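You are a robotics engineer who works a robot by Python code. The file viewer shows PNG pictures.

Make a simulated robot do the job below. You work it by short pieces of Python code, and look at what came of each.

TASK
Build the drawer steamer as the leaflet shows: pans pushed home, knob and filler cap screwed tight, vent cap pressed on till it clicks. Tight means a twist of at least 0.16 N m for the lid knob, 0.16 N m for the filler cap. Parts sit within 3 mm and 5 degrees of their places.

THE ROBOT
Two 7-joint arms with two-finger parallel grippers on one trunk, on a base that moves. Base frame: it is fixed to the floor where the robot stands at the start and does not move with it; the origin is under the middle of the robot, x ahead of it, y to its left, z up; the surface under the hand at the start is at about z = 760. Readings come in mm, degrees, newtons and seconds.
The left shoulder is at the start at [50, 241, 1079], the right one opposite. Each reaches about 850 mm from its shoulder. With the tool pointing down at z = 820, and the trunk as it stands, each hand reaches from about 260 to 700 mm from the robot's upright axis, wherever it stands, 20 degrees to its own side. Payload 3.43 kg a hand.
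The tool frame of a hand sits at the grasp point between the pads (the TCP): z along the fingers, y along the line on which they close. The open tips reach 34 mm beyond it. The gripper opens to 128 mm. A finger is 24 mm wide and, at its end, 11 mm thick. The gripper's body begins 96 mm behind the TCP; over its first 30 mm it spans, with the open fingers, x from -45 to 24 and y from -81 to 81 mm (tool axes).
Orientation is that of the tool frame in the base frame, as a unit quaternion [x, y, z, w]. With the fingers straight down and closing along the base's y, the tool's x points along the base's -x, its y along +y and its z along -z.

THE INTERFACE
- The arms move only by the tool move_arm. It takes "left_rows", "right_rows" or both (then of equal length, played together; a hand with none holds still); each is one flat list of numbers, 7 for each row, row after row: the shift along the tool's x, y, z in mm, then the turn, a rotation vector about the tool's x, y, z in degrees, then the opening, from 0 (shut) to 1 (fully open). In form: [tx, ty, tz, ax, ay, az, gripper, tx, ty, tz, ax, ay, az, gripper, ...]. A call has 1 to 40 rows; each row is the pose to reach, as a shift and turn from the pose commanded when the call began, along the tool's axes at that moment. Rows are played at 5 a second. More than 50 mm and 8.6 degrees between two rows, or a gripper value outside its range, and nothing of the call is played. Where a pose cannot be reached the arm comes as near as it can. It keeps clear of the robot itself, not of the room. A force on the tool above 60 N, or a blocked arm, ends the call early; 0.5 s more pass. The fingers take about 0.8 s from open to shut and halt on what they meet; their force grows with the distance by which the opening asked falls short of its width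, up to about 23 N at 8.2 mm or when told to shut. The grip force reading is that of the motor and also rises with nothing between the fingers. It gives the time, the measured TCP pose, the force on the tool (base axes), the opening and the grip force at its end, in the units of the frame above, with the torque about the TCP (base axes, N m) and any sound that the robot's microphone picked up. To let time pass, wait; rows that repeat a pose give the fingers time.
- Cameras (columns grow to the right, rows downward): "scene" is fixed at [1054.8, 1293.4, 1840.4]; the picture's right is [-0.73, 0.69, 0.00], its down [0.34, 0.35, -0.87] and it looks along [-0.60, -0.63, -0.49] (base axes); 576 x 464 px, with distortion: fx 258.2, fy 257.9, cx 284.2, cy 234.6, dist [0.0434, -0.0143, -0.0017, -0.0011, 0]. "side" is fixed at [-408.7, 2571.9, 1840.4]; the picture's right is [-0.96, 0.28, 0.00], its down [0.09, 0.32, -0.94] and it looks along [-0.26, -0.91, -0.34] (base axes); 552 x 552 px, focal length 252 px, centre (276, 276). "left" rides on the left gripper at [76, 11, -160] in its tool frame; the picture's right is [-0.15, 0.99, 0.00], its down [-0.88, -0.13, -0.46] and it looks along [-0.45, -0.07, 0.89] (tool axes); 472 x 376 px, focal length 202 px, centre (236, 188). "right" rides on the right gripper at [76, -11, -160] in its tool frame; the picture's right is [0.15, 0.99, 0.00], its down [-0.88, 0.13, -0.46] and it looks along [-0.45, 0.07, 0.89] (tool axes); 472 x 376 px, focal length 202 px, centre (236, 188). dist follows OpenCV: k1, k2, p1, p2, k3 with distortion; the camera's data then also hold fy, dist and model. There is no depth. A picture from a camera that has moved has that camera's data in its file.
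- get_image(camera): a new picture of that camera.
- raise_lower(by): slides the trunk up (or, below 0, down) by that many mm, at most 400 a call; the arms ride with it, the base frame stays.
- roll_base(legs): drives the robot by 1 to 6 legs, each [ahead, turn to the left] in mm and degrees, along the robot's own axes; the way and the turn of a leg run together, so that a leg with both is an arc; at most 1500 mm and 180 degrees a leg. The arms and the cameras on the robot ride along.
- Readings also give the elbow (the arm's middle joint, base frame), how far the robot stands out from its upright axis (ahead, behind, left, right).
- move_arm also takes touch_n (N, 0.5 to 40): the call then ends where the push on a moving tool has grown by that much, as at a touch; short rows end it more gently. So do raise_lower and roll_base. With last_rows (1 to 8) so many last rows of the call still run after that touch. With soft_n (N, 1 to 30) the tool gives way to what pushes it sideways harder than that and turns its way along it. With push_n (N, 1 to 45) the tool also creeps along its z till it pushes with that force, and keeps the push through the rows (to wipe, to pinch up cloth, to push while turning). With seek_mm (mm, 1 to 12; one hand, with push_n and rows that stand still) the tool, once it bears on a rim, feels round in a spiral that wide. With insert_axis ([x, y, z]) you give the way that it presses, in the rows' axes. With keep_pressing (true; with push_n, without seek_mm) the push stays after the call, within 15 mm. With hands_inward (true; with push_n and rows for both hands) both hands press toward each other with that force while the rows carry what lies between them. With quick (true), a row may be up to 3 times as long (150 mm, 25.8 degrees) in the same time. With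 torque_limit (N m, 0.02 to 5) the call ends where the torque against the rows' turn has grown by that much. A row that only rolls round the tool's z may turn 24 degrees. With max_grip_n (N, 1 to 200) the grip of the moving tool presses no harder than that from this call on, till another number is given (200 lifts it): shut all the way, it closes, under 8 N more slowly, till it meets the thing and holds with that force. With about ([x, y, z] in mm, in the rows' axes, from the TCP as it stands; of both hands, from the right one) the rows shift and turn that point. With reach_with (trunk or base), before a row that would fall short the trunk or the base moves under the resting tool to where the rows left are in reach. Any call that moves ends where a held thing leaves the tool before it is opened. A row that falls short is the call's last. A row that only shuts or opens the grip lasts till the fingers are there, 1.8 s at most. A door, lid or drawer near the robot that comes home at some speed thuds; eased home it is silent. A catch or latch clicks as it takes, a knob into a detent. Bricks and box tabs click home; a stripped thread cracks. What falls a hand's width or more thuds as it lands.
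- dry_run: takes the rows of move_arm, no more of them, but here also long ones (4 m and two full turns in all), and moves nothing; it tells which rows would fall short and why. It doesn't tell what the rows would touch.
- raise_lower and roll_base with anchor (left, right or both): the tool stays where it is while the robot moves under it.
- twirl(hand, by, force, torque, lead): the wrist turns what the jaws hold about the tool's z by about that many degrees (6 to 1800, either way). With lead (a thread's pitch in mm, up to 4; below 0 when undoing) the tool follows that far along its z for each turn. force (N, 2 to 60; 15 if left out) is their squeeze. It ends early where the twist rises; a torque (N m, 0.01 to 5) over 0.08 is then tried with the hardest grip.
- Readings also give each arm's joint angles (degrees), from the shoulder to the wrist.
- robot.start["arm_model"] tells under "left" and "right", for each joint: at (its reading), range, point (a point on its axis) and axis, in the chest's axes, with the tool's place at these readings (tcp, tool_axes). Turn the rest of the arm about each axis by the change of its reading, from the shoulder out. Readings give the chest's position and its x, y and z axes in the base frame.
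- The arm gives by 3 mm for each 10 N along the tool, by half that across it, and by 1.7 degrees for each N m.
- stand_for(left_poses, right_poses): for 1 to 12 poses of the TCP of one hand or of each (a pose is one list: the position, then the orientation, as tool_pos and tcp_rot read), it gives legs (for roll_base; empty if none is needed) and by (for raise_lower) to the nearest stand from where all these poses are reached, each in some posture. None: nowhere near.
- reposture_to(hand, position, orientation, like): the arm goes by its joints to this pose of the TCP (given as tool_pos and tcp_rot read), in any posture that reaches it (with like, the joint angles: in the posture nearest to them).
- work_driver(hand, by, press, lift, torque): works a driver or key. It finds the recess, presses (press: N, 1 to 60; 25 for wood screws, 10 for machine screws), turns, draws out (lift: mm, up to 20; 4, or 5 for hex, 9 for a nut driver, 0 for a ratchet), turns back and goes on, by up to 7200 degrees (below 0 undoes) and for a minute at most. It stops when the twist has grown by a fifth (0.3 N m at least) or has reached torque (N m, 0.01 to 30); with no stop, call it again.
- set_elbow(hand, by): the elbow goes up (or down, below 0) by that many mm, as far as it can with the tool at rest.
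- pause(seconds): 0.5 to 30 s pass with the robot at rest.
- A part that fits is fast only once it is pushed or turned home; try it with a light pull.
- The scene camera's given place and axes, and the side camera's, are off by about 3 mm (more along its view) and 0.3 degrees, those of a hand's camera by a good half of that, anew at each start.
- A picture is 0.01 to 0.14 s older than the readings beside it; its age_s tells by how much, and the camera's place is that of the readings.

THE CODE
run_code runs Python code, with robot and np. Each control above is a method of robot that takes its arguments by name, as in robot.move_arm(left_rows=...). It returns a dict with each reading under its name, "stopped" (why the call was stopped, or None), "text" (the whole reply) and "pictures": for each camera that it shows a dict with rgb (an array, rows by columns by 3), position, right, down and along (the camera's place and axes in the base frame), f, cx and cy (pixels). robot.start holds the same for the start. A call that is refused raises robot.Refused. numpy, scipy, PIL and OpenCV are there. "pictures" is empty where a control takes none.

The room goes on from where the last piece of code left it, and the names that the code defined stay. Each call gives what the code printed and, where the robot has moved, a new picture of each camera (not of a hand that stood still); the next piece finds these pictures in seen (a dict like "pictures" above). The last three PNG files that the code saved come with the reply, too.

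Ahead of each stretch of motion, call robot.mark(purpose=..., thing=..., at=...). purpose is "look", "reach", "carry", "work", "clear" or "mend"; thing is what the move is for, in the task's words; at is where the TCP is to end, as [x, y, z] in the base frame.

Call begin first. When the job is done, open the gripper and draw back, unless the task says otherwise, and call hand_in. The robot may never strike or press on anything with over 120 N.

Request:
begin()

```text
The code runs in /workdir/runs/start0.
time_s: 0.0
left_tool_pos: [371.6, -0.2, 1177.8]
left_tcp_rot: [0.0, 1.0, 0.0, 0.0]
left_wrist_force: [0.7, 0.9, 0.4]
left_torque: [-0.01, 0.02, -0.04]
left_gripper_width: 128.0
left_finger_force: 0.1
left_joint angles: [131.4, 6.4, -82.8, 69.6, 127.2, -112.7, 73.7]
left_elbow: [279.1, 255.9, 1287.1]
right_tool_pos: [300.3, -446.3, 1048.5]
right_tcp_rot: [-0.001, 1.0, 0.0, 0.0]
right_wrist_force: [0.3, -0.9, -0.5]
right_torque: [-0.02, -0.02, 0.03]
right_gripper_width: 128.2
right_finger_force: 0.0
right_joint angles: [21.4, 111.9, 3.2, 109.9, 119.0, -105.6, 20.4]
right_elbow: [24.8, -524.5, 1194.1]
trunk travel left (down, up): [-250.0, 151.0]
robot x, y, heading: [1.9, 2.1, -0.1]
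stands out: [418.0, 280.0, 320.0, 597.0]
chest position: [0.3, -0.7, 1078.4]
chest axes: [[1.0, 0.0, 0.0], [0.0, 1.0, 0.0], [0.0, 0.0, 1.0]]
at 0 s; pictures: scene, right, left, side
```

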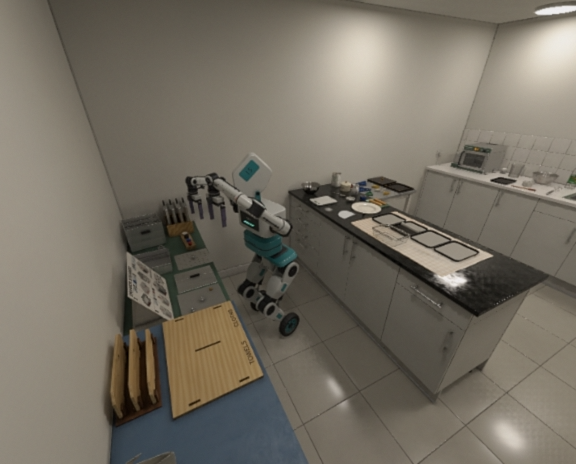

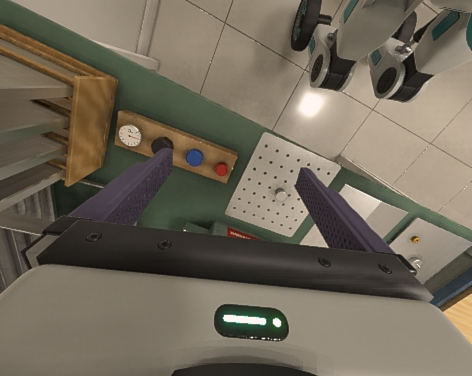

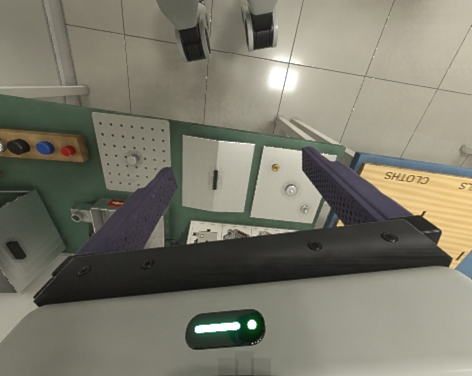

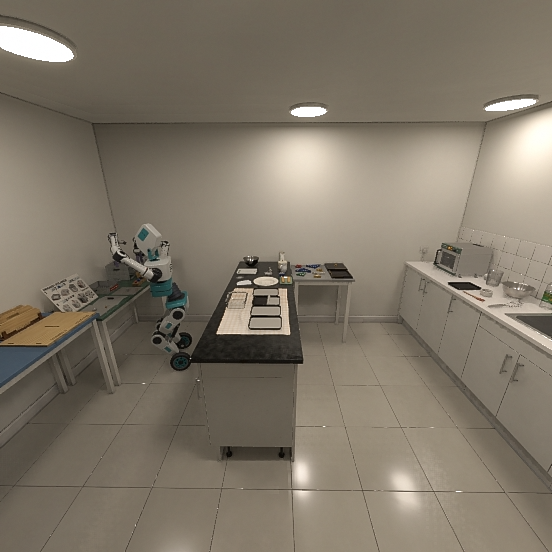

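```python
from PIL import Image
import cv2, json
print(robot.start.keys())
P=robot.start['pictures']
for k,v in P.items():
    print(k,{a:(b if a!='rgb' else b.shape) for a,b in v.items()})
def up(img,box=None,s=4,name='a.png'):
    im=Image.fromarray(np.asarray(img).astype(np.uint8))
    if box: im=im.crop(box)
    im=im.resize((int(im.width*s),int(im.height*s)),Image.LANCZOS); im.save(name)
up(P['scene']['rgb'],(100,170,280,350),6,'a.png')
up(P['left']['rgb'],(0,80,400,300),3.5,'b.png')
up(P['right']['rgb'],(0,20,472,300),3,'c.png')
print(robot.start['arm_model'])
```

```text
dict_keys(['stopped', 'text', 'time_s', 'left_tool_pos', 'left_tcp_rot', 'left_wrist_force', 'left_torque', 'left_gripper_width', 'left_finger_force', 'left_joint angles', 'left_elbow', 'right_tool_pos', 'right_tcp_rot', 'right_wrist_force', 'right_torque', 'right_gripper_width', 'right_finger_force', 'right_joint angles', 'right_elbow', 'trunk travel left (down, up)', 'robot x, y, heading', 'stands out', 'chest position', 'chest axes', 'pictures', 'arm_model'])
scene {'position': array([1054.8, 1293.4, 1840.4]), 'right': array([-0.7253,  0.6885,  0.    ]), 'down': array([ 0.3351,  0.353 , -0.8736]), 'along': array([-0.6014, -0.6336, -0.4867]), 'f': 258.2, 'cx': 284.2, 'cy': 234.6, 'fy': 257.9, 'dist': array([ 0.0434, -0.0143, -0.0017, -0.0011,  0.    ]), 'model': 'radial', 'age_s': 0.086, 'rgb': (464, 576, 3)}
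right {'position': array([ 225.9, -458.1, 1207.7]), 'right': array([-1.461e-01,  9.893e-01,  5.000e-04]), 'down': array([0.88  , 0.1298, 0.4569]), 'along': array([ 0.452 ,  0.0671, -0.8895]), 'f': 201.9, 'cx': 236.0, 'cy': 188.0, 'age_s': 0.084, 'rgb': (376, 472, 3)}
left {'position': array([ 298.3,   12.6, 1337.2]), 'right': array([ 1.451e-01,  9.894e-01, -5.000e-04]), 'down': array([ 0.8811, -0.129 ,  0.4549]), 'along': array([ 0.45  , -0.0665, -0.8905]), 'f': 201.9, 'cx': 236.0, 'cy': 188.0, 'age_s': 0.11, 'rgb': (376, 472, 3)}
side {'position': array([-408.7, 2571.9, 1840.4]), 'right': array([-0.9614,  0.2752,  0.    ]), 'down': array([ 0.0929,  0.3244, -0.9413]), 'along': array([-0.259 , -0.905 , -0.3375]), 'f': 251.7, 'cx': 276.0, 'cy': 276.0, 'age_s': 0.082, 'rgb': (552, 552, 3)}
{'left': {'at': [131.43, 6.45, -82.75, 69.64, 127.23, -112.73, 73.68], 'range': [[-66.0, 170.0], [-23.0, 147.0], [-147.0, 147.0], [2.0, 144.0], [-164.0, 164.0], [-115.0, 115.0], [-172.0, 172.0]], 'point': [[50.0, 176.7, 0.0], [50.0, 241.1, 0.0], [119.3, 251.6, 61.2], [280.9, 256.3, 207.2], [319.8, 180.2, 255.5], [372.7, -0.3, 334.3], [372.7, -0.3, 279.3]], 'axis': [[0.0, -1.0, 0.0], [-0.6618, 0.0, 0.7497], [-0.745, -0.1123, -0.6576], [0.6671, -0.1254, -0.7344], [-0.2592, 0.8851, -0.3865], [-0.9597, -0.281, 0.0001], [0.0, 0.0001, 1.0]], 'slides': [False, False, False, False, False, False, False], 'tcp': [372.7, -0.4, 98.3], 'tool_axes': [[-1.0, 0.0, 0.0], [0.0, 1.0, -0.0001], [0.0, -0.0001, -1.0]]}, 'right': {'at': [21.36, 111.91, 3.2, 109.92, 119.02, -105.58, 20.35], 'range': [[-66.0, 170.0], [-23.0, 147.0], [-147.0, 147.0], [2.0, 144.0], [-164.0, 164.0], [-115.0, 115.0], [-172.0, 172.0]], 'point': [[50.0, -176.8, 0.0], [50.0, -241.2, 0.0], [37.4, -327.4, 32.3], [26.1, -528.3, 116.0], [116.4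, -513.4, 151.1], [300.6, -444.9, 206.0], [300.6, -444.9, 151.0]], 'axis': [[0.0, -1.0, 0.0], [-0.9313, 0.0, -0.3643], [-0.1359, -0.9278, 0.3475], [-0.3894, 0.3726, 0.8424], [0.9028, 0.3357, 0.2689], [0.3485, -0.9373, -0.0002], [0.0001, 0.0003, -1.0]], 'slides': [False, False, False, False, False, False, False], 'tcp': [300.6, -444.9, -30.0], 'tool_axes': [[-1.0, -0.0008, -0.0001], [-0.0008, 1.0, 0.0003], [0.0001, 0.0003, -1.0]]}}
at 0 s; pictures: a.png, b.png, c.png
```

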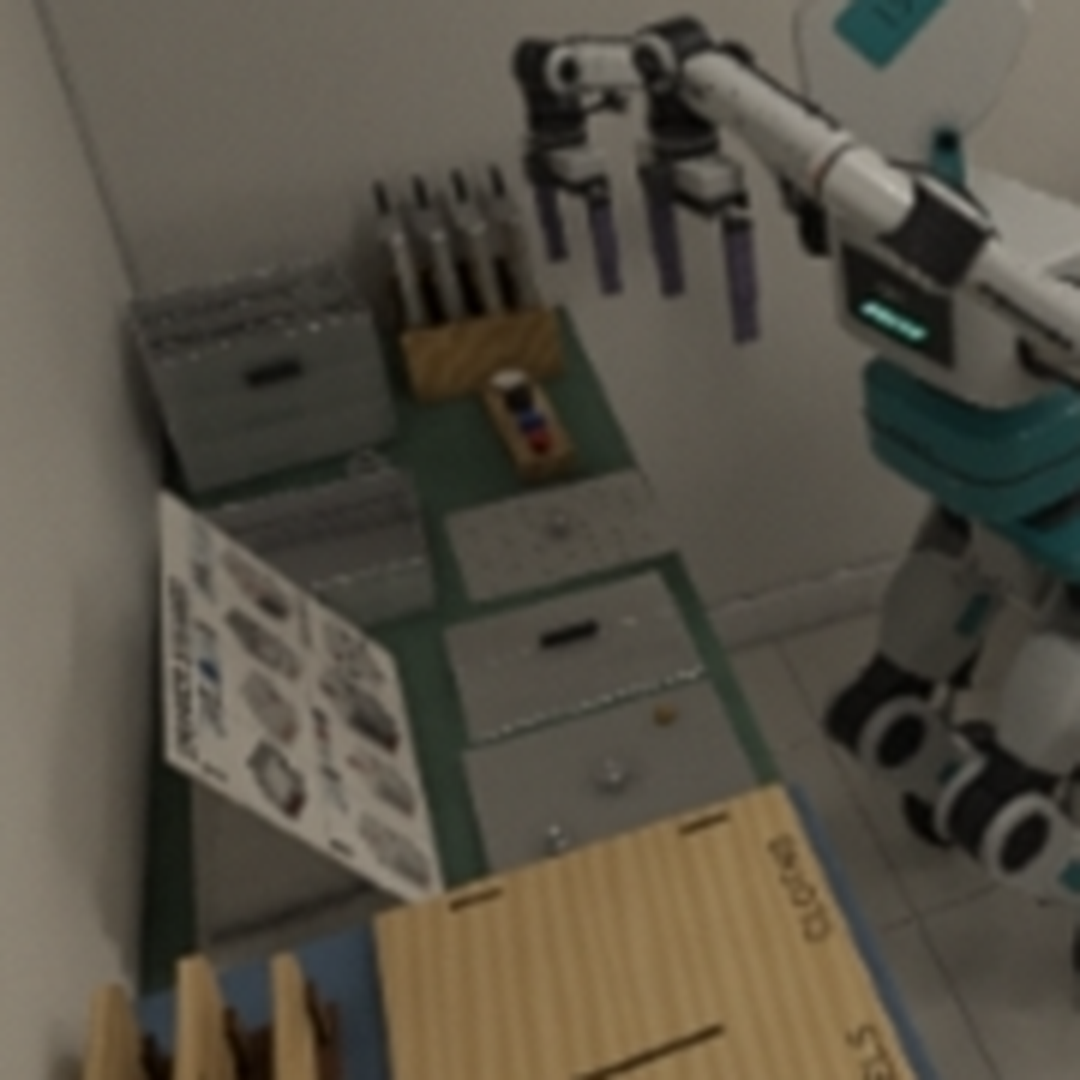

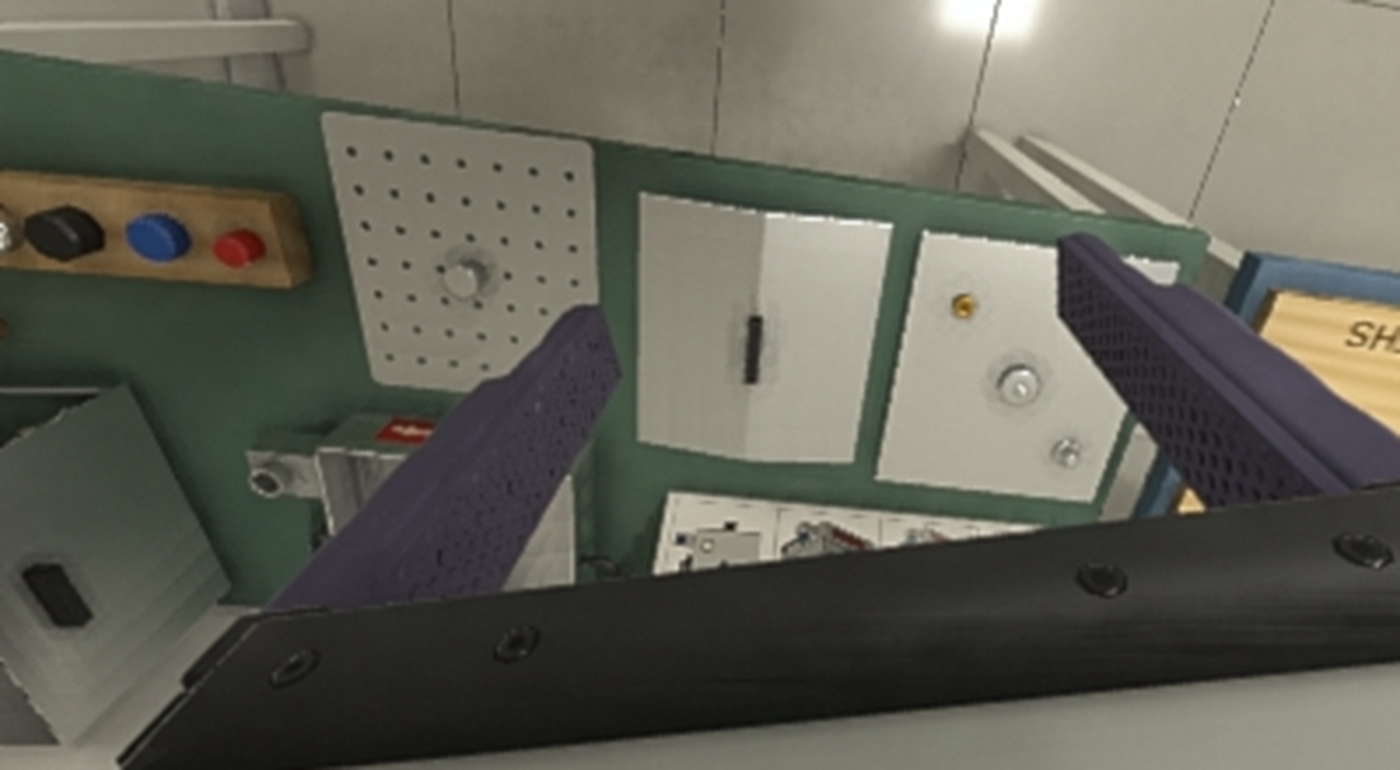

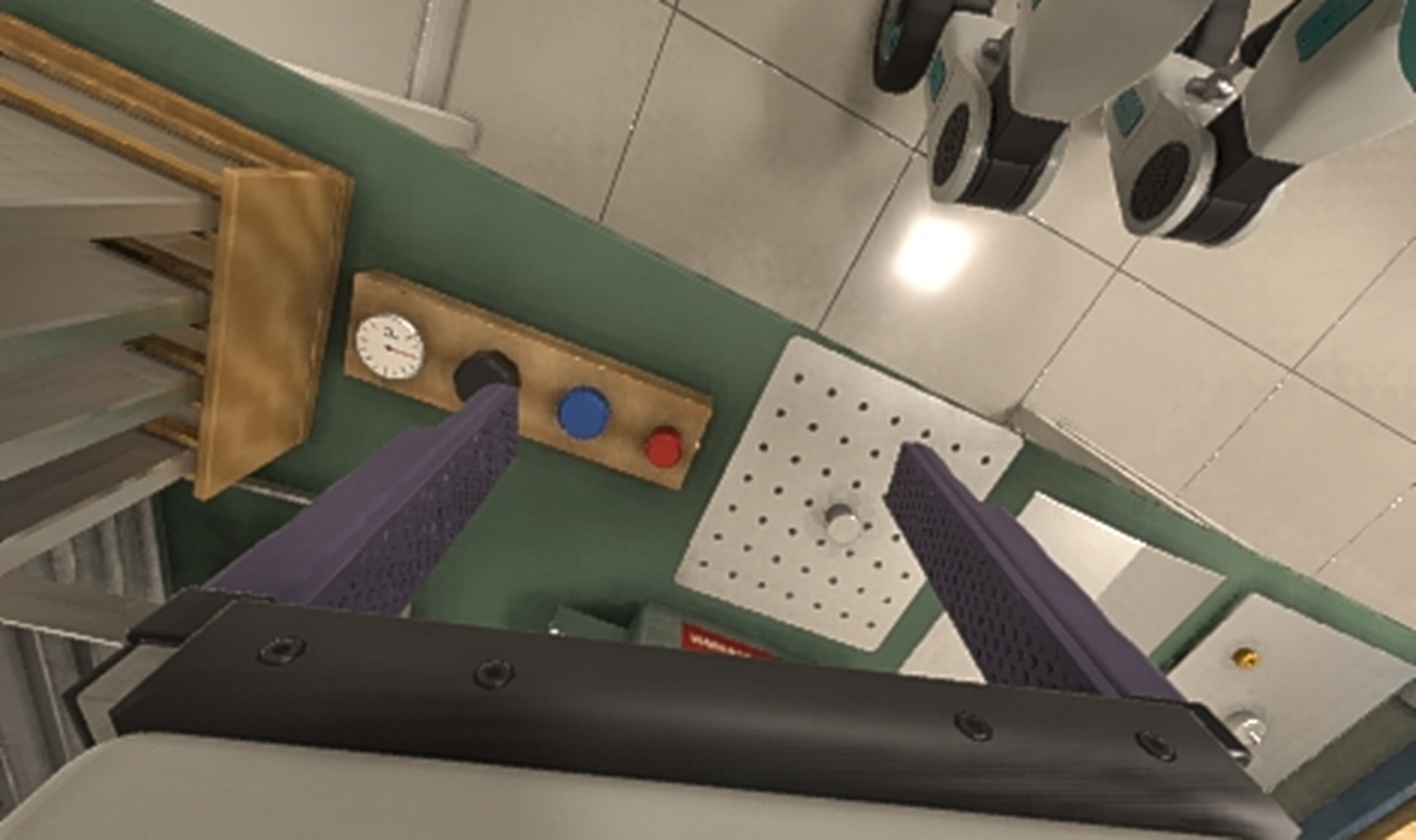

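```python
from scipy.spatial.transform import Rotation as Rot
import pickle
def camR(c): return np.array([c['right'],c['down'],c['along']],float)
def K(c): return np.array([[c['f'],0,c['cx']],[0,c.get('fy',c['f']),c['cy']],[0,0,1.]])
def ray(c,u,v):
    if 'dist' in c and c['dist'] is not None:
        p=cv2.undistortPoints(np.array([[[u,v]]],float),K(c),np.array(c['dist']))[0,0]
    else: p=[(u-c['cx'])/c['f'],(v-c['cy'])/c['f']]
    d=camR(c).T@np.array([p[0],p[1],1.]); return d/np.linalg.norm(d)
def hit(c,u,v,z):
    d=ray(c,u,v); o=np.array(c['position']); return o+d*(z-o[2])/d[2]
def proj(c,X):
    X=np.asarray(X,float); sh=X.shape[:-1]
    q=(X.reshape(-1,3)-c['position'])@camR(c).T
    x=q[:,0]/q[:,2]; y=q[:,1]/q[:,2]
    if 'dist' in c and c['dist'] is not None:
        k1,k2,p1,p2,k3=c['dist']; r2=x*x+y*y; f=1+k1*r2+k2*r2*r2+k3*r2**3
        x,y=x*f+2*p1*x*y+p2*(r2+2*x*x), y*f+p1*(r2+2*y*y)+2*p2*x*y
    uv=np.stack([c['f']*x+c['cx'],c.get('fy',c['f'])*y+c['cy']],-1)
    uv[q[:,2]<=0]=-1e4
    return uv.reshape(sh+(2,))
def tri(*obs):
    A=np.zeros((3,3));b=np.zeros(3)
    for c,u,v in obs:
        d=ray(c,u,v);M=np.eye(3)-np.outer(d,d);A+=M;b+=M@np.array(c['position'])
    X=np.linalg.solve(A,b)
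    return X.round(1),[ (proj(c,X)-[u,v]).round(1).tolist() for c,u,v in obs]
def ortho(c,z,xr,yr,s=1.5,name='o.png',grid=50):
    # picture: up = +x, left = +y
    xs=np.arange(xr[1],xr[0],-1/s); ys=np.arange(yr[1],yr[0],-1/s)
    Y,X=np.meshgrid(ys,xs); uv=proj(c,np.stack([X,Y,np.full_like(X,z)],-1)).astype(np.float32)
    im=cv2.remap(np.ascontiguousarray(c['rgb']),uv[...,0],uv[...,1],cv2.INTER_CUBIC)
    if grid:
        ov=im.copy()
        for x in range(int(np.ceil(xr[0]/grid)*grid),int(xr[1])+1,grid):
            r=int(round((xr[1]-x)*s)); cv2.line(ov,(0,r),(im.shape[1],r),(255,255,0),1); cv2.putText(im,str(x),(2,r-2),0,0.4,(255,255,0),1); cv2.putText(ov,str(x),(2,r-2),0,0.4,(255,255,0),1)
        for y in range(int(np.ceil(yr[0]/grid)*grid),int(yr[1])+1,grid):
            r=int(round((yr[1]-y)*s)); cv2.line(ov,(r,0),(r,im.shape[0]),(255,255,0),1); cv2.putText(im,str(y),(r+2,12),0,0.4,(255,255,0),1); cv2.putText(ov,str(y),(r+2,12),0,0.4,(255,255,0),1)
        im=cv2.addWeighted(im,0.7,ov,0.3,0)
    if name: Image.fromarray(im).save(name)
    return im
S0=robot.start['pictures']
ortho(S0['left'],760,(200,900),(-900,450),1.1,'a.png')
ortho(S0['right'],760,(200,900),(-1000,350),1.1,'b.png')
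up(S0['side']['rgb'],(20,220,180,380),7,'c.png')
```

```text
at 0 s; pictures: a.png, b.png, c.png
```

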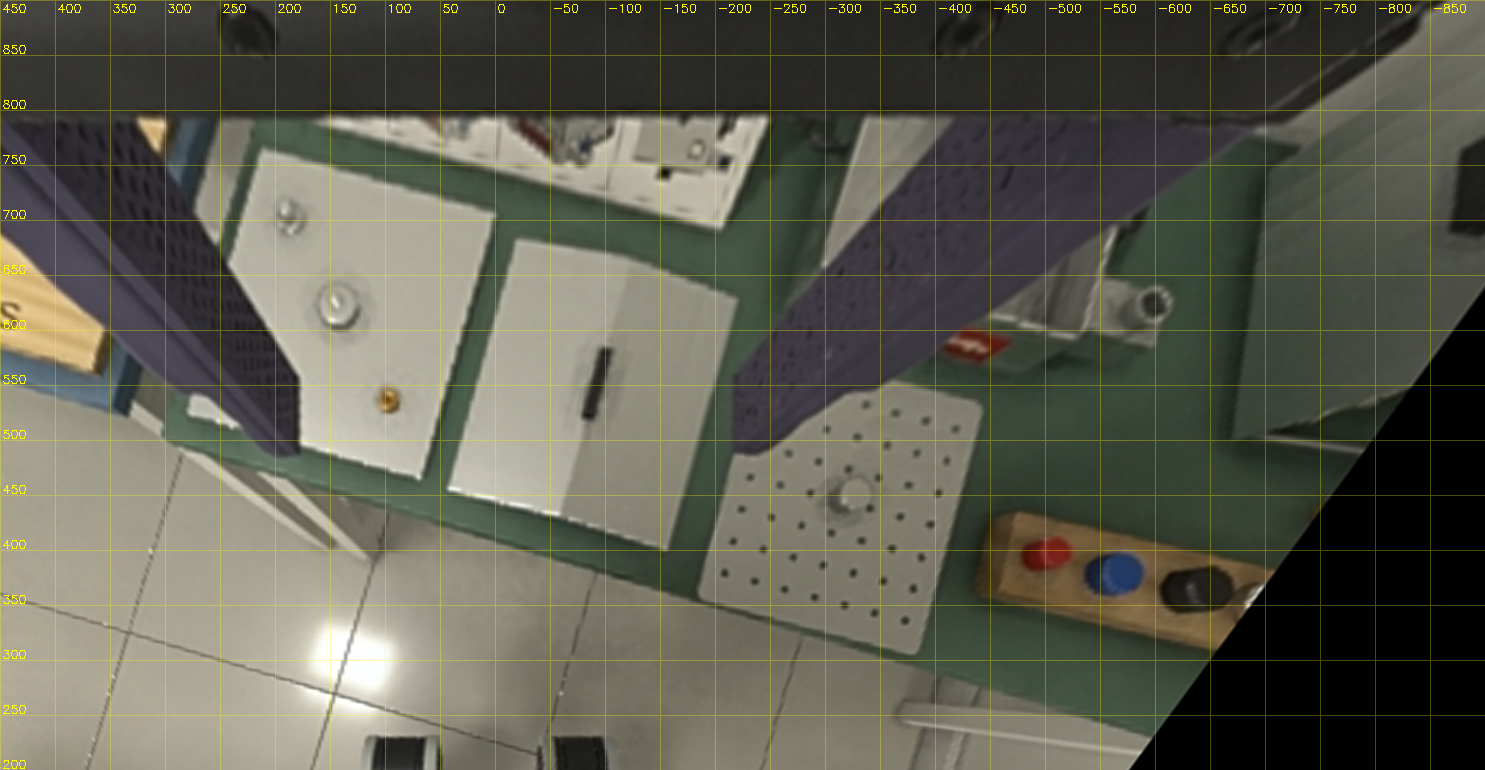

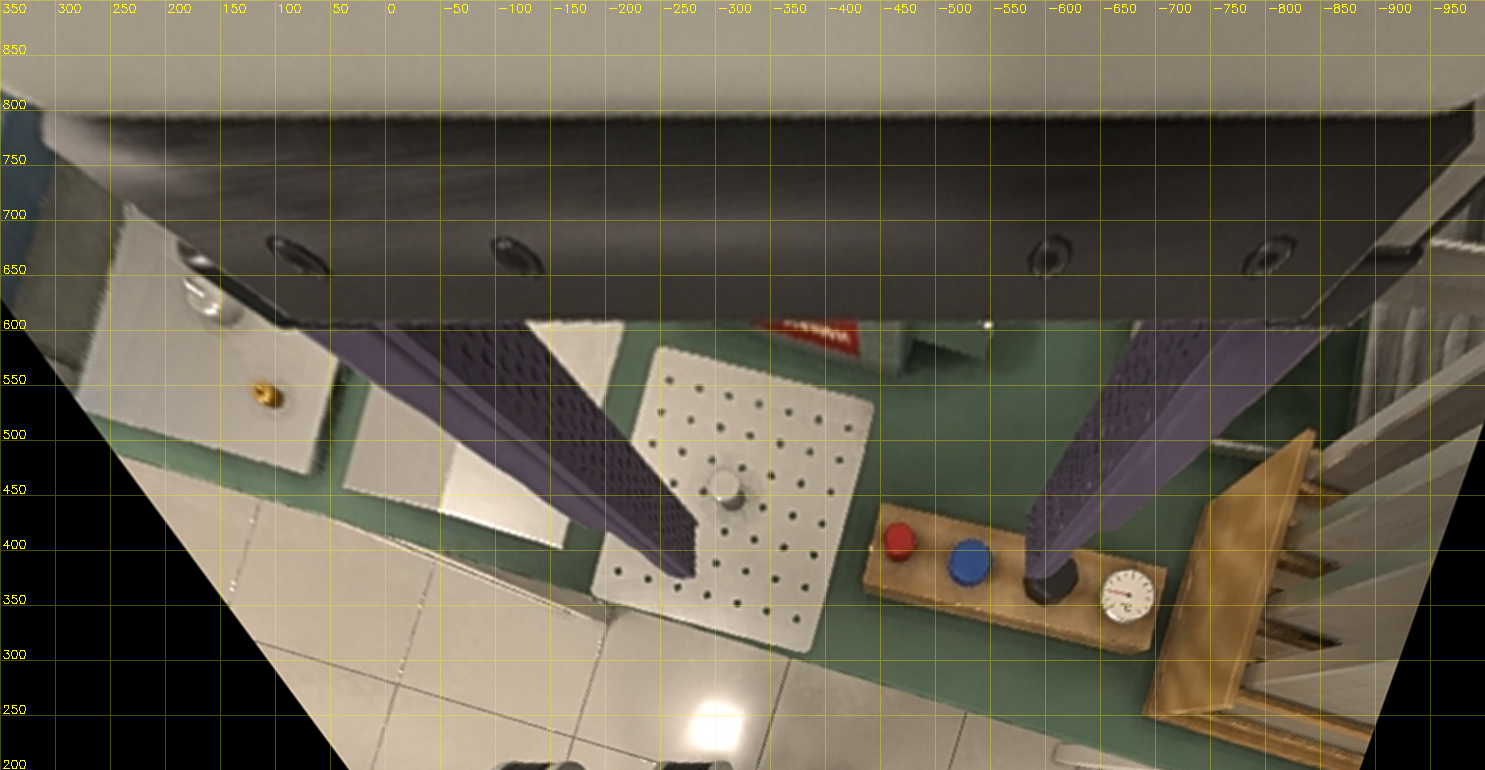

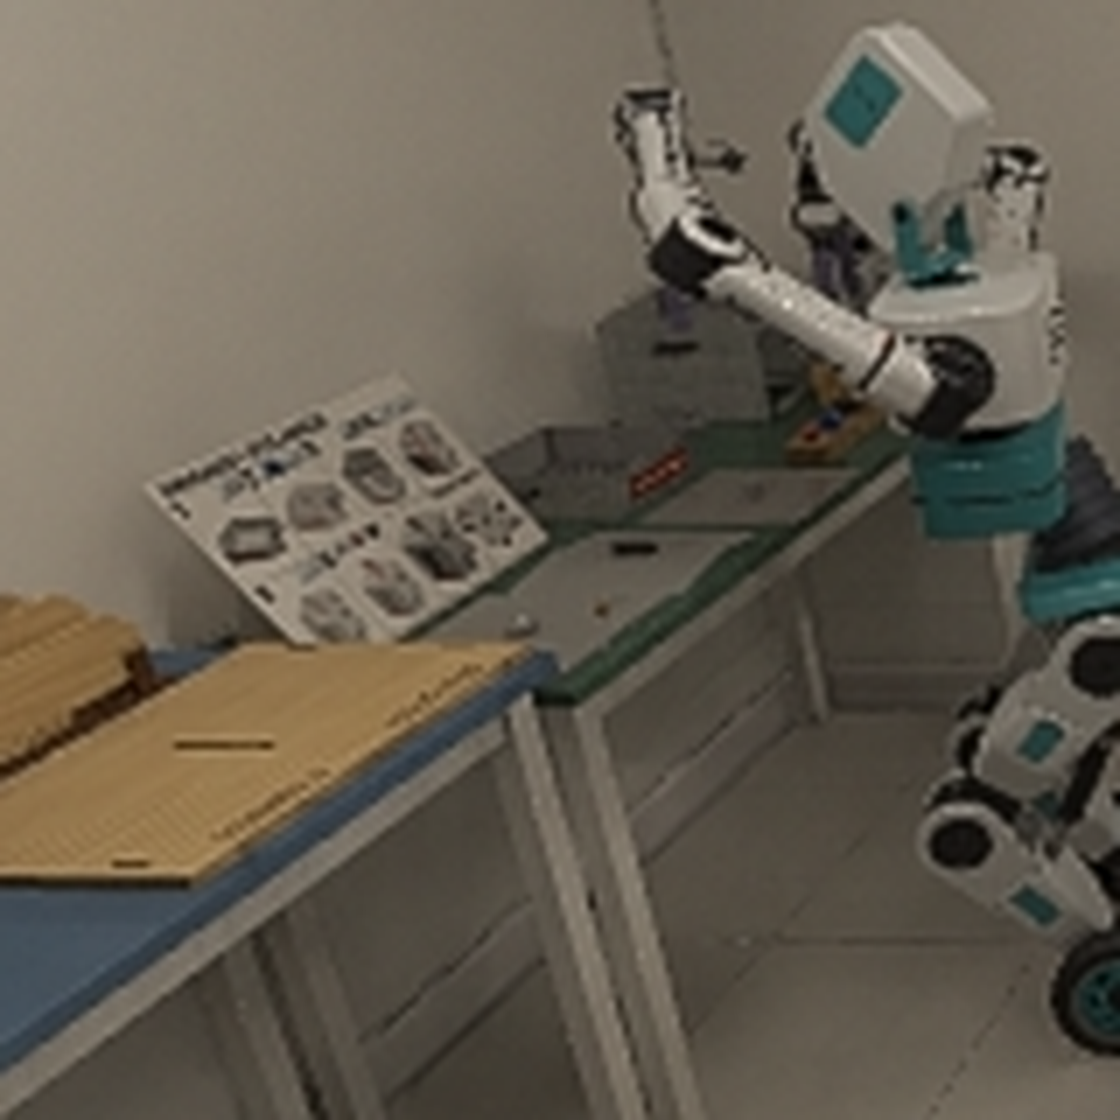

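```python
sc,sd=S0['scene'],S0['side']
TL=tri((sc,127.0,297.0),(sd,40.0,288.6));TR=tri((sc,126.7,251.5),(sd,76.3,272.9));BR=tri((sc,165.4,279.0),(sd,98.2,296.7))
print(TL,TR,BR)
print(hit(S0['left'],668/3.5,80+492/3.5,760))
def rect(c,o,ex,ey,w,h,s,name):
    U,V=np.meshgrid(np.arange(0,w,1/s),np.arange(0,h,1/s))
    X=np.array(o)+U[...,None]*ex+V[...,None]*ey
    uv=proj(c,X).astype(np.float32)
    im=cv2.remap(np.ascontiguousarray(c['rgb']),uv[...,0],uv[...,1],cv2.INTER_CUBIC)
    if name: Image.fromarray(im).save(name)
    return im
ex=TR[0]-TL[0];W=np.linalg.norm(ex);ex/=W;ey=BR[0]-TR[0];H=np.linalg.norm(ey);ey/=H
print(W,H,ex,ey,np.cross(ex,ey))
rect(sc,TL[0]-20*ex-20*ey,ex,ey,W+40,H+40,2.5,'a.png')
# objects
print(tri((sc,100+275/6,170+372/6),(sd,20+675/7,220+348/7)))
print(tri((sc,100+275/6,170+372/6),(S0['left'],57/3.5,80+595/3.5)))
print(robot.start['text'])
```

```text
(array([ 951.2,  166.9, 1030.2]), [[0.1, -0.9], [-0.3, 0.5]]) (array([ 840.7, -230.9, 1030.7]), [[-0.0, 0.1], [0.0, -0.0]]) (array([ 695.4, -198. ,  769.9]), [[-0.0, 0.1], [0.0, -0.1]])
[ 693.720147   -205.37273652  760.        ]
412.8623741635946 300.3516938523904 [-0.26764367 -0.9635172   0.00121106] [-0.48376621  0.10953825 -0.8683154 ] [ 0.83650416 -0.23298499 -0.49543428]
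(array([ 624.8, -656.5,  908.5]), [[-0.0, 0.0], [-0.0, 0.0]])
(array([ 622.4, -668.6,  904. ]), [[-0.1, -0.1], [0.4, -0.3]])
time_s: 0.0
left_tool_pos: [371.6, -0.2, 1177.8]
left_tcp_rot: [0.0, 1.0, 0.0, 0.0]
left_wrist_force: [0.7, 0.9, 0.4]
left_torque: [-0.01, 0.02, -0.04]
left_gripper_width: 128.0
left_finger_force: 0.1
left_joint angles: [131.4, 6.4, -82.8, 69.6, 127.2, -112.7, 73.7]
left_elbow: [279.1, 255.9, 1287.1]
right_tool_pos: [300.3, -446.3, 1048.5]
right_tcp_rot: [-0.001, 1.0, 0.0, 0.0]
right_wrist_force: [0.3, -0.9, -0.5]
right_torque: [-0.02, -0.02, 0.03]
right_gripper_width: 128.2
right_finger_force: 0.0
right_joint angles: [21.4, 111.9, 3.2, 109.9, 119.0, -105.6, 20.4]
right_elbow: [24.8, -524.5, 1194.1]
trunk travel left (down, up): [-250.0, 151.0]
robot x, y, heading: [1.9, 2.1, -0.1]
stands out: [418.0, 280.0, 320.0, 597.0]
chest position: [0.3, -0.7, 1078.4]
chest axes: [[1.0, 0.0, 0.0], [0.0, 1.0, 0.0], [0.0, 0.0, 1.0]]
at 0 s; pictures: a.png
```

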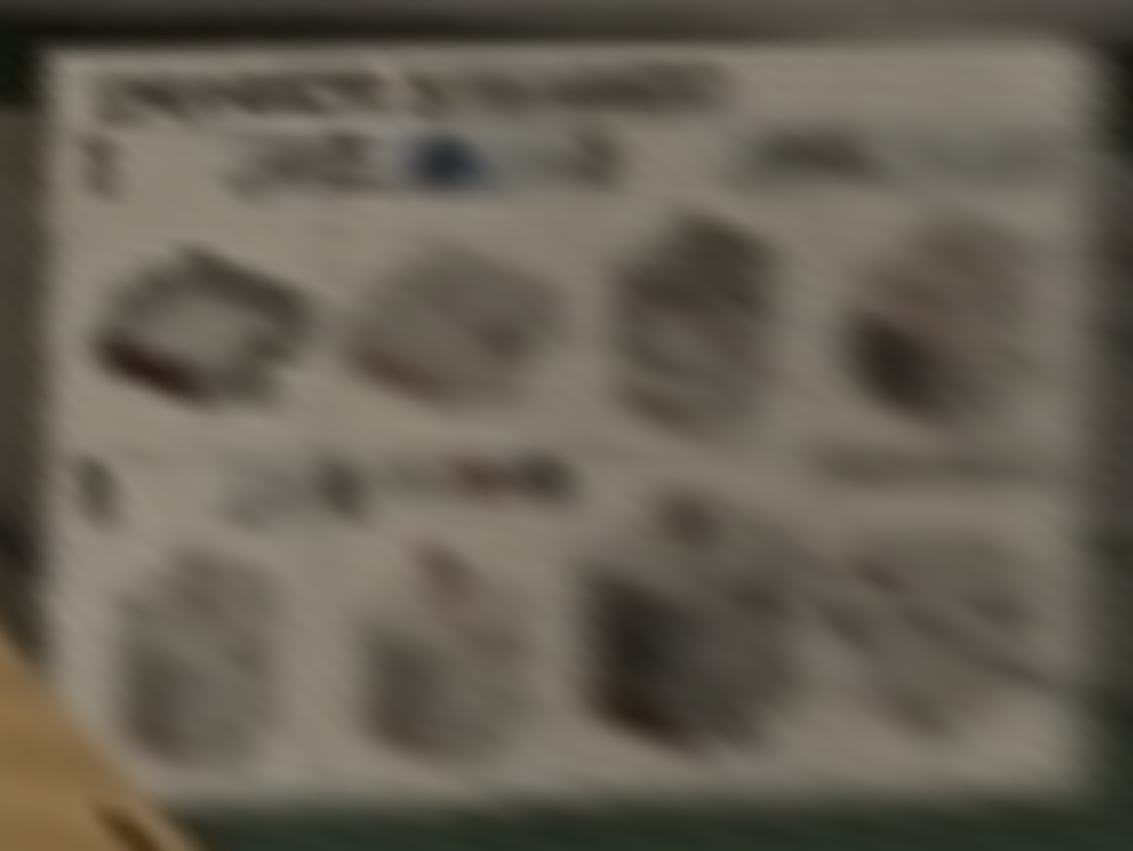

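```python
from scipy.spatial.transform import Slerp
ST={'r':robot.start}
def pose(h,r=None):
    r=r or ST['r']; return np.array(r[h+'_tool_pos'],float),Rot.from_quat(r[h+'_tcp_rot'])
GR={'left':1.0,'right':1.0}
def unit(v): v=np.array(v,float); return v/np.linalg.norm(v)
def Rzx(z,x):
    z=unit(z); x=np.array(x,float); x=unit(x-z*(x@z)); return Rot.from_matrix(np.array([x,np.cross(z,x),z]).T)
def Rdown(yaw): return Rot.from_euler('z',yaw,degrees=True)*Rot.from_quat([0,1,0,0])
def dense(p0,R0,g0,wps,blend=40):
    # wps: list of (pos,Rot or None,grip or None)
    ps=[np.array(p0,float)];Rs=[R0];gs=[g0]
    for w in wps:
        ps.append(np.array(w[0],float) if w[0] is not None else ps[-1]); Rs.append(w[1] if len(w)>1 and w[1] is not None else Rs[-1]); gs.append(w[2] if len(w)>2 and w[2] is not None else gs[-1])
    L=[max(np.linalg.norm(ps[i+1]-ps[i]),np.degrees((Rs[i].inv()*Rs[i+1]).magnitude())*5.8,1e-3) for i in range(len(ps)-1)]
    s=np.r_[0,np.cumsum(L)]; sl=Slerp(s,Rot.concatenate(Rs)); ps=np.array(ps)
    def lin(t): return np.array([np.interp(t,s,ps[:,k]) for k in range(3)])
    def f(t):
        t=min(max(t,0),s[-1]); p=lin(t); R=sl(t)
        for i in range(1,len(s)-1):
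            b=min(blend,L[i-1]/2,L[i]/2)
            if b>0.5 and abs(t-s[i])<b:
                a=(t-s[i]+b)/(2*b); p=(1-a)**2*lin(s[i]-b)+2*a*(1-a)*ps[i]+a*a*lin(s[i]+b)
                R=Slerp([0,1],Rot.concatenate([sl(s[i]-b+a*b),sl(min(s[i]+a*b,s[-1]))]))(a)
        return p,R,float(np.interp(t,s,gs))
    return f,s[-1]
def prof(n,ramp=2.5):
    k=np.arange(n)+0.5; w=np.minimum(1,np.minimum(k+0.3,n-k+0.3)/ramp); return np.cumsum(w)/w.sum()
def torows(p0,R0,seq):
    out=[]
    for p,R,g in seq: out+=list(R0.inv().apply(p-p0))+list(np.degrees((R0.inv()*R).as_rotvec()))+[float(min(1,max(0,g)))]
    return [round(float(x),4) for x in out]
def plan(left=None,right=None,v=42,blend=40,n=None,hold=0,start=None):
    fs={}
    for h,w in (('left',left),('right',right)):
        if w is not None:
            p0,R0=(start or {}).get(h) or pose(h); fs[h]=(p0,R0)+dense(p0,R0,GR[h],w,blend)
    Lm=max(x[3] for x in fs.values())
    if n is None:
        n=1
        while np.diff(np.r_[0,prof(n)]).max()*Lm>v: n+=1
    kw={}
    for h,(p0,R0,f,L) in fs.items():
        seq=[f(t*L) for t in prof(n)]; seq+=[seq[-1]]*hold
        kw[h+'_rows']=torows(p0,R0,seq)
    return kw
def show(r,hs=('left','right')):
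    print('t',r['time_s'],'stopped:',r['stopped'])
    for h in hs:
        if h+'_tool_pos' in r: print(h,r[h+'_tool_pos'],r[h+'_tcp_rot'],'F',r[h+'_wrist_force'],'T',r[h+'_torque'],'w',r[h+'_gripper_width'],'gf',r[h+'_finger_force'],'q',r[h+'_joint angles'],'elb',r[h+'_elbow'])
    known=('time_s','left_','right_')
    print(' | '.join(l for l in r['text'].split('\n') if not l.startswith(known)))
def go(left=None,right=None,v=42,blend=40,n=None,hold=0,**kw):
    rows=plan(left,right,v,blend,n,hold)
    r=robot.move_arm(**rows,**kw); ST['r']=r
    for h in ('left','right'):
        if h+'_rows' in rows: GR[h]=rows[h+'_rows'][-1]
    show(r,[h for h in ('left','right') if h+'_rows' in rows]); return r
def dry(left=None,right=None,v=42,blend=40,n=None):
    r=robot.dry_run(**plan(left,right,v,blend,n)); print(r['text']); return r
def campose(h,p,R):
    s=1 if h=='left' else -1
    c0=S0[h]; p0,R0=pose(h,robot.start)
    off=R0.inv().apply(c0['position']-p0); M=R0.inv().apply(camR(c0))
    M2=R.apply(M)
    return dict(position=p+R.apply(off),right=M2[0],down=M2[1],along=M2[2],f=c0['f'],cx=c0['cx'],cy=c0['cy'])
LO=TL[0]; Lex,Ley=ex,unit(ey-ex*(ey@ex)); Ln=-np.cross(Lex,Ley); LC=LO+Lex*W/2+Ley*H/2
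print(LC,Ln)
def lookpose(h,campos,z,x):
    R=Rzx(z,x); s=1 if h=='left' else -1
    return np.array(campos)-R.apply([76,11*s,-160]),R
ims=[]
cands=[]
for cam,tgt in ((LC+Ln*260-Ley*50,LC-Ley*70),(LC+Ln*255+Ley*40,LC+Ley*75)):
    p,R=lookpose('left',cam,tgt-cam,Ley); cands.append((p,R))
    c=campose('left',p,R); im=S0['left']['rgb'].copy()
    for a in np.linspace(0,1,5):
        for A,B in ((LO+Lex*W*a,LO+Lex*W*a+Ley*H),(LO+Ley*H*a,LO+Ley*H*a+Lex*W)):
            cv2.line(im,tuple(proj(c,A).astype(int).tolist()),tuple(proj(c,B).astype(int).tolist()),(255,0,0),1)
    ims.append(im); print(p,(p+R.apply([0,0,34])-LC)@Ln)
    dry(left=[(p,R)])
Image.fromarray(np.hstack(ims)).save('a.png')
```

```text
[824.20097805 -12.23366575 900.01168171] [-0.83672327  0.23304601  0.49556405]
[ 798.26757334  -16.22951019 1072.60763259] 72.40036372793327
every row is in reach
[755.63945475  -4.53684638 954.47675176] 52.46747198126327
every row is in reach
at 0 s; pictures: scene, side, a.png
```

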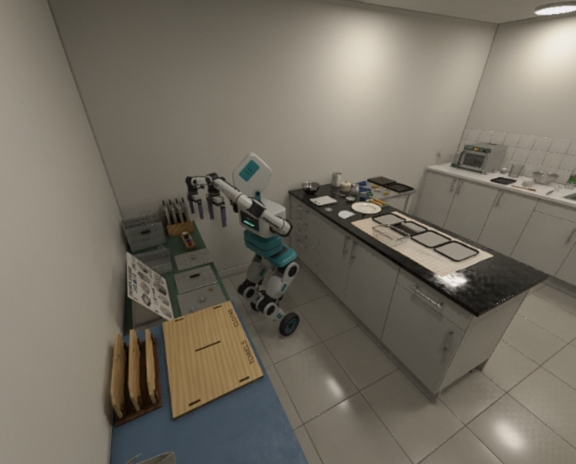

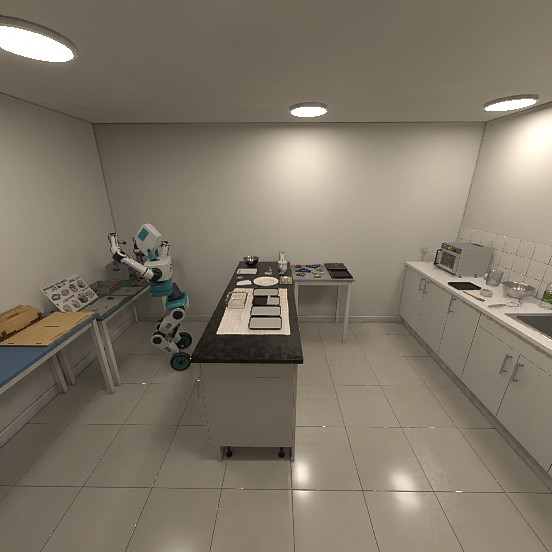

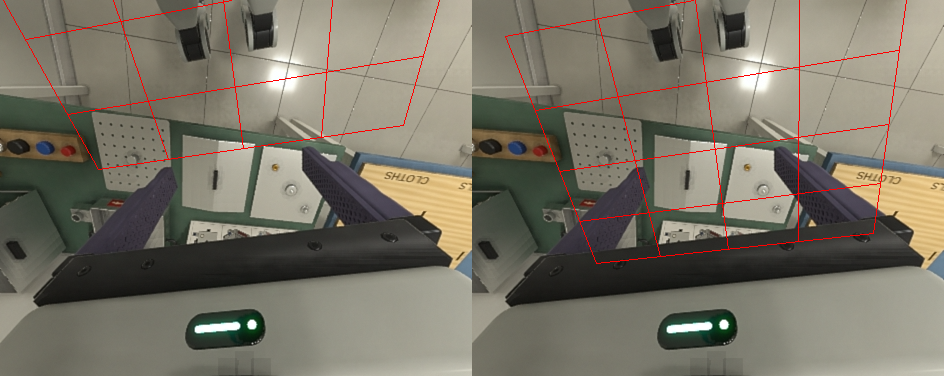

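```python
cam,tgt=LC+Ln*245-Ley*45,LC-Ley*58
p,R=lookpose('left',cam,tgt-cam,Ley)
print(p,(p+R.apply([0,0,34])-LC)@Ln)
robot.mark(purpose='look',thing='leaflet',at=p.tolist())
r=go(left=[(p,R)])
V={}
V['leaf1']=robot.get_image(camera='left')['pictures']['left']
rect(V['leaf1'],LO-10*Lex-10*Ley,Lex,Ley,W+20,H+20,3.5,'a.png');
```

```text
[ 808.38708842  -19.06057802 1056.62289688] 55.29951560040739
t 3.1 stopped: None
left [811.3, -17.9, 1057.0] [0.113, 0.843, -0.07, 0.52] F [0.4, 0.2, -0.2] T [0.02, 0.0, -0.07] w 128.0 gf 0.0 q [101.4, -5.2, -100.1, 30.4, 74.8, -36.4, 34.6] elb [351.4, 193.2, 1135.9]
left joints allow a turn about the tool's z of: [200.0, -140.0] | trunk travel left (down, up): [-250.0, 151.0] | robot x, y, heading: [1.9, 2.1, -0.1] | stands out: [864.0, 280.0, 296.0, 596.0] | chest position: [-0.7, -0.4, 1077.8] | chest axes: [[1.0, 0.0, 0.0], [0.0, 1.0, -0.0001], [0.0, 0.0001, 1.0]]
at 3 s; pictures: scene, left, side, a.png
```

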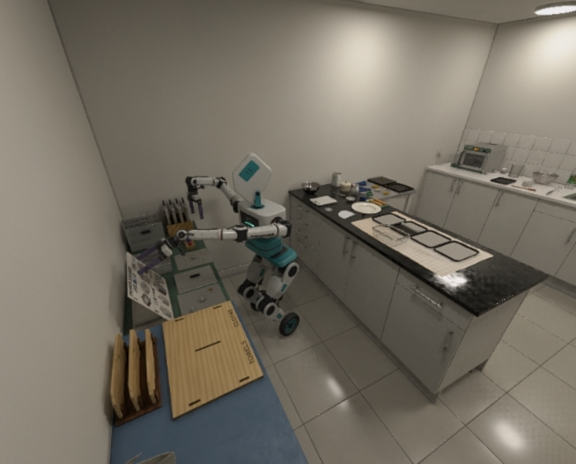

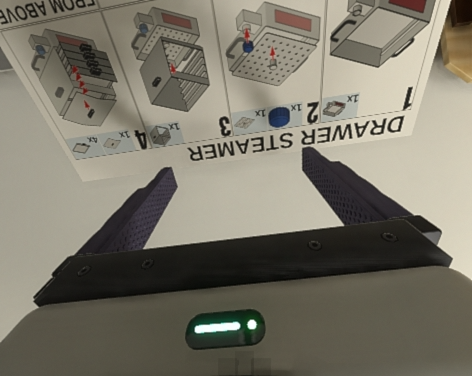

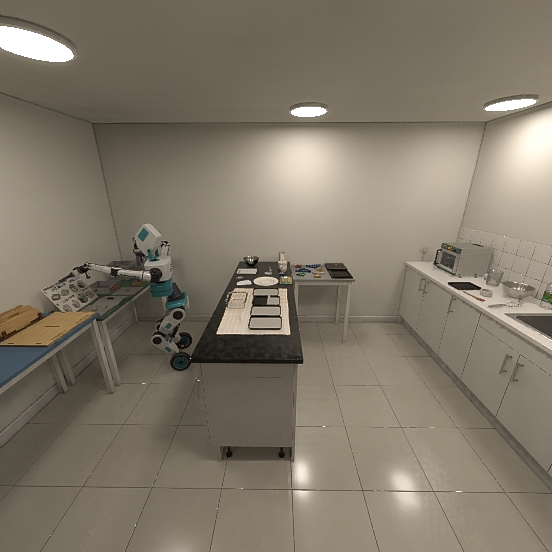

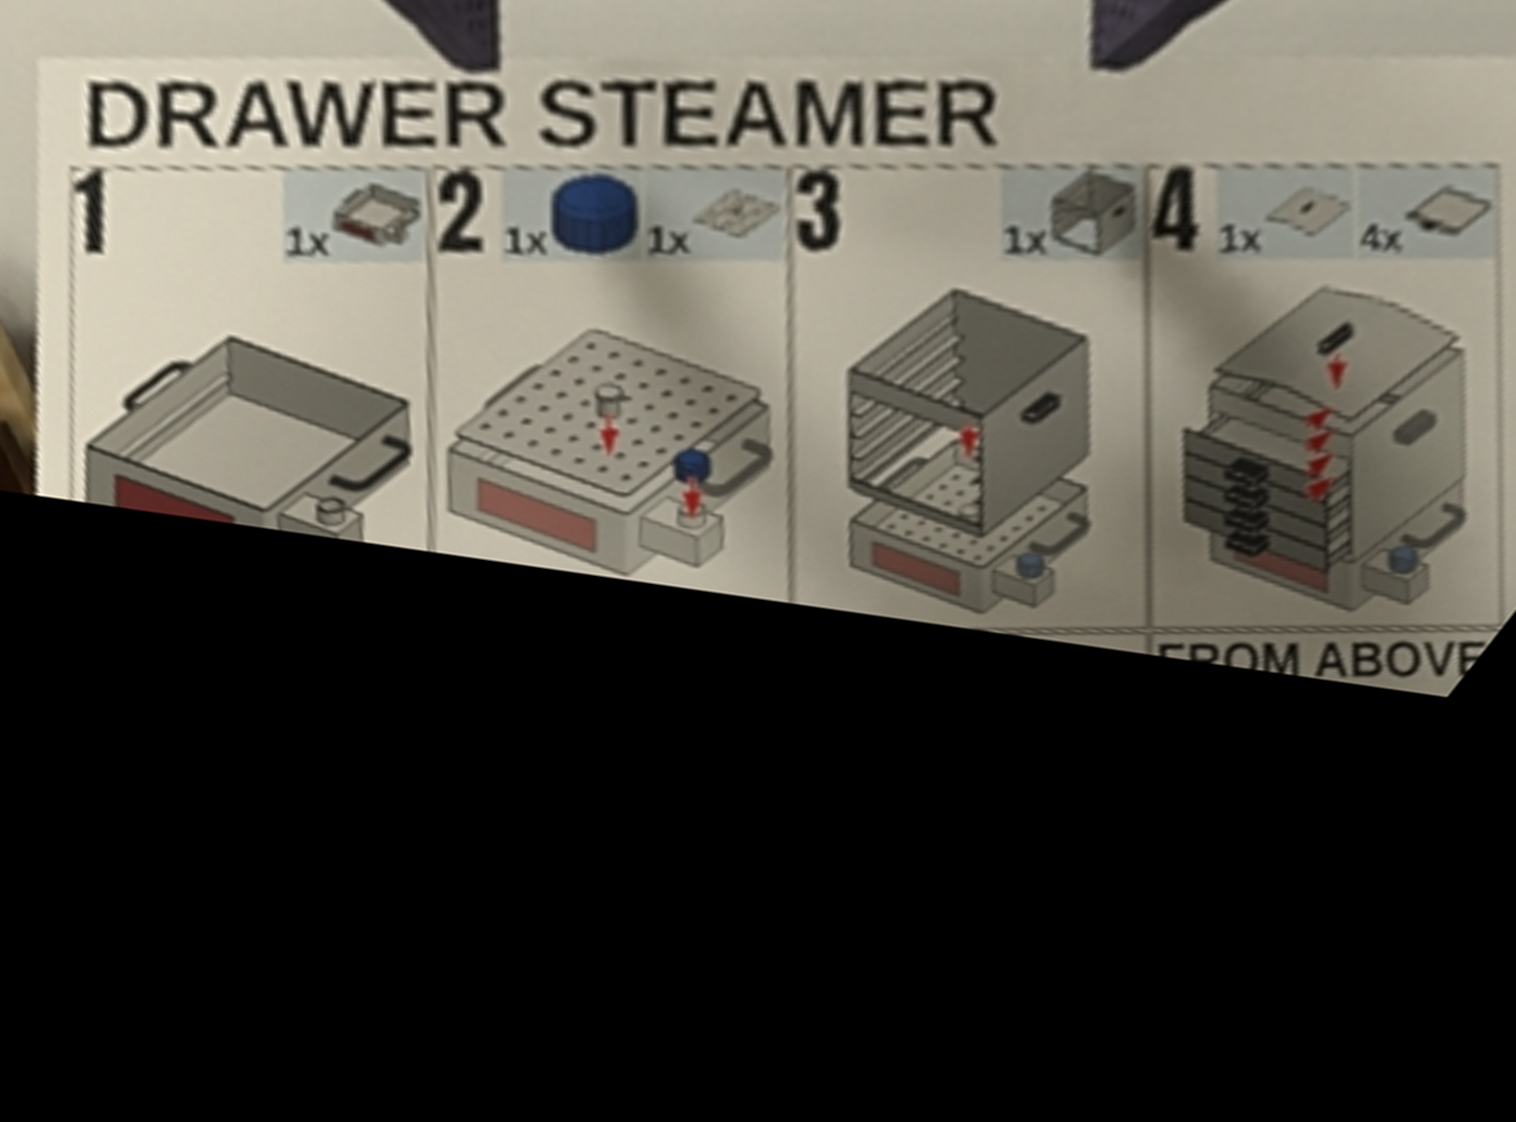

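```python
cam,tgt=LC+Ln*238+Ley*62+Lex*12,LC+Ley*88+Lex*12
p,R=lookpose('left',cam,tgt-cam,Ley)
print(p,(p+R.apply([0,0,34])-LC)@Ln,cam)
robot.mark(purpose='look',thing='leaflet',at=p.tolist())
r=go(left=[(p,R)],v=35)
V['leaf2']=robot.get_image(camera='left')['pictures']['left']
rect(V['leaf2'],LO-10*Lex+120*Ley,Lex,Ley,W+30,H-100,3.6,'a.png');
```

```text
[757.06731269 -17.41640939 931.75000713] 36.89393840272895 [592.2275795   39.82959657 964.11908442]
t 4.8 stopped: None
left [755.9, -18.7, 929.9] [0.121, 0.882, -0.063, 0.451] F [0.4, 0.3, -0.3] T [0.01, -0.03, -0.03] w 128.0 gf 0.0 q [97.7, 3.3, -109.0, 53.8, 64.0, -38.8, 56.5] elb [358.5, 236.2, 1114.5]
left joints allow a turn about the tool's z of: [230.0, -160.0] | trunk travel left (down, up): [-250.0, 151.0] | robot x, y, heading: [1.9, 2.1, -0.1] | stands out: [809.0, 280.0, 312.0, 597.0] | chest position: [0.2, -0.3, 1079.4] | chest axes: [[1.0, 0.0, 0.0001], [0.0, 1.0, -0.0001], [-0.0001, 0.0001, 1.0]]
at 5 s; pictures: scene, left, side, a.png
```

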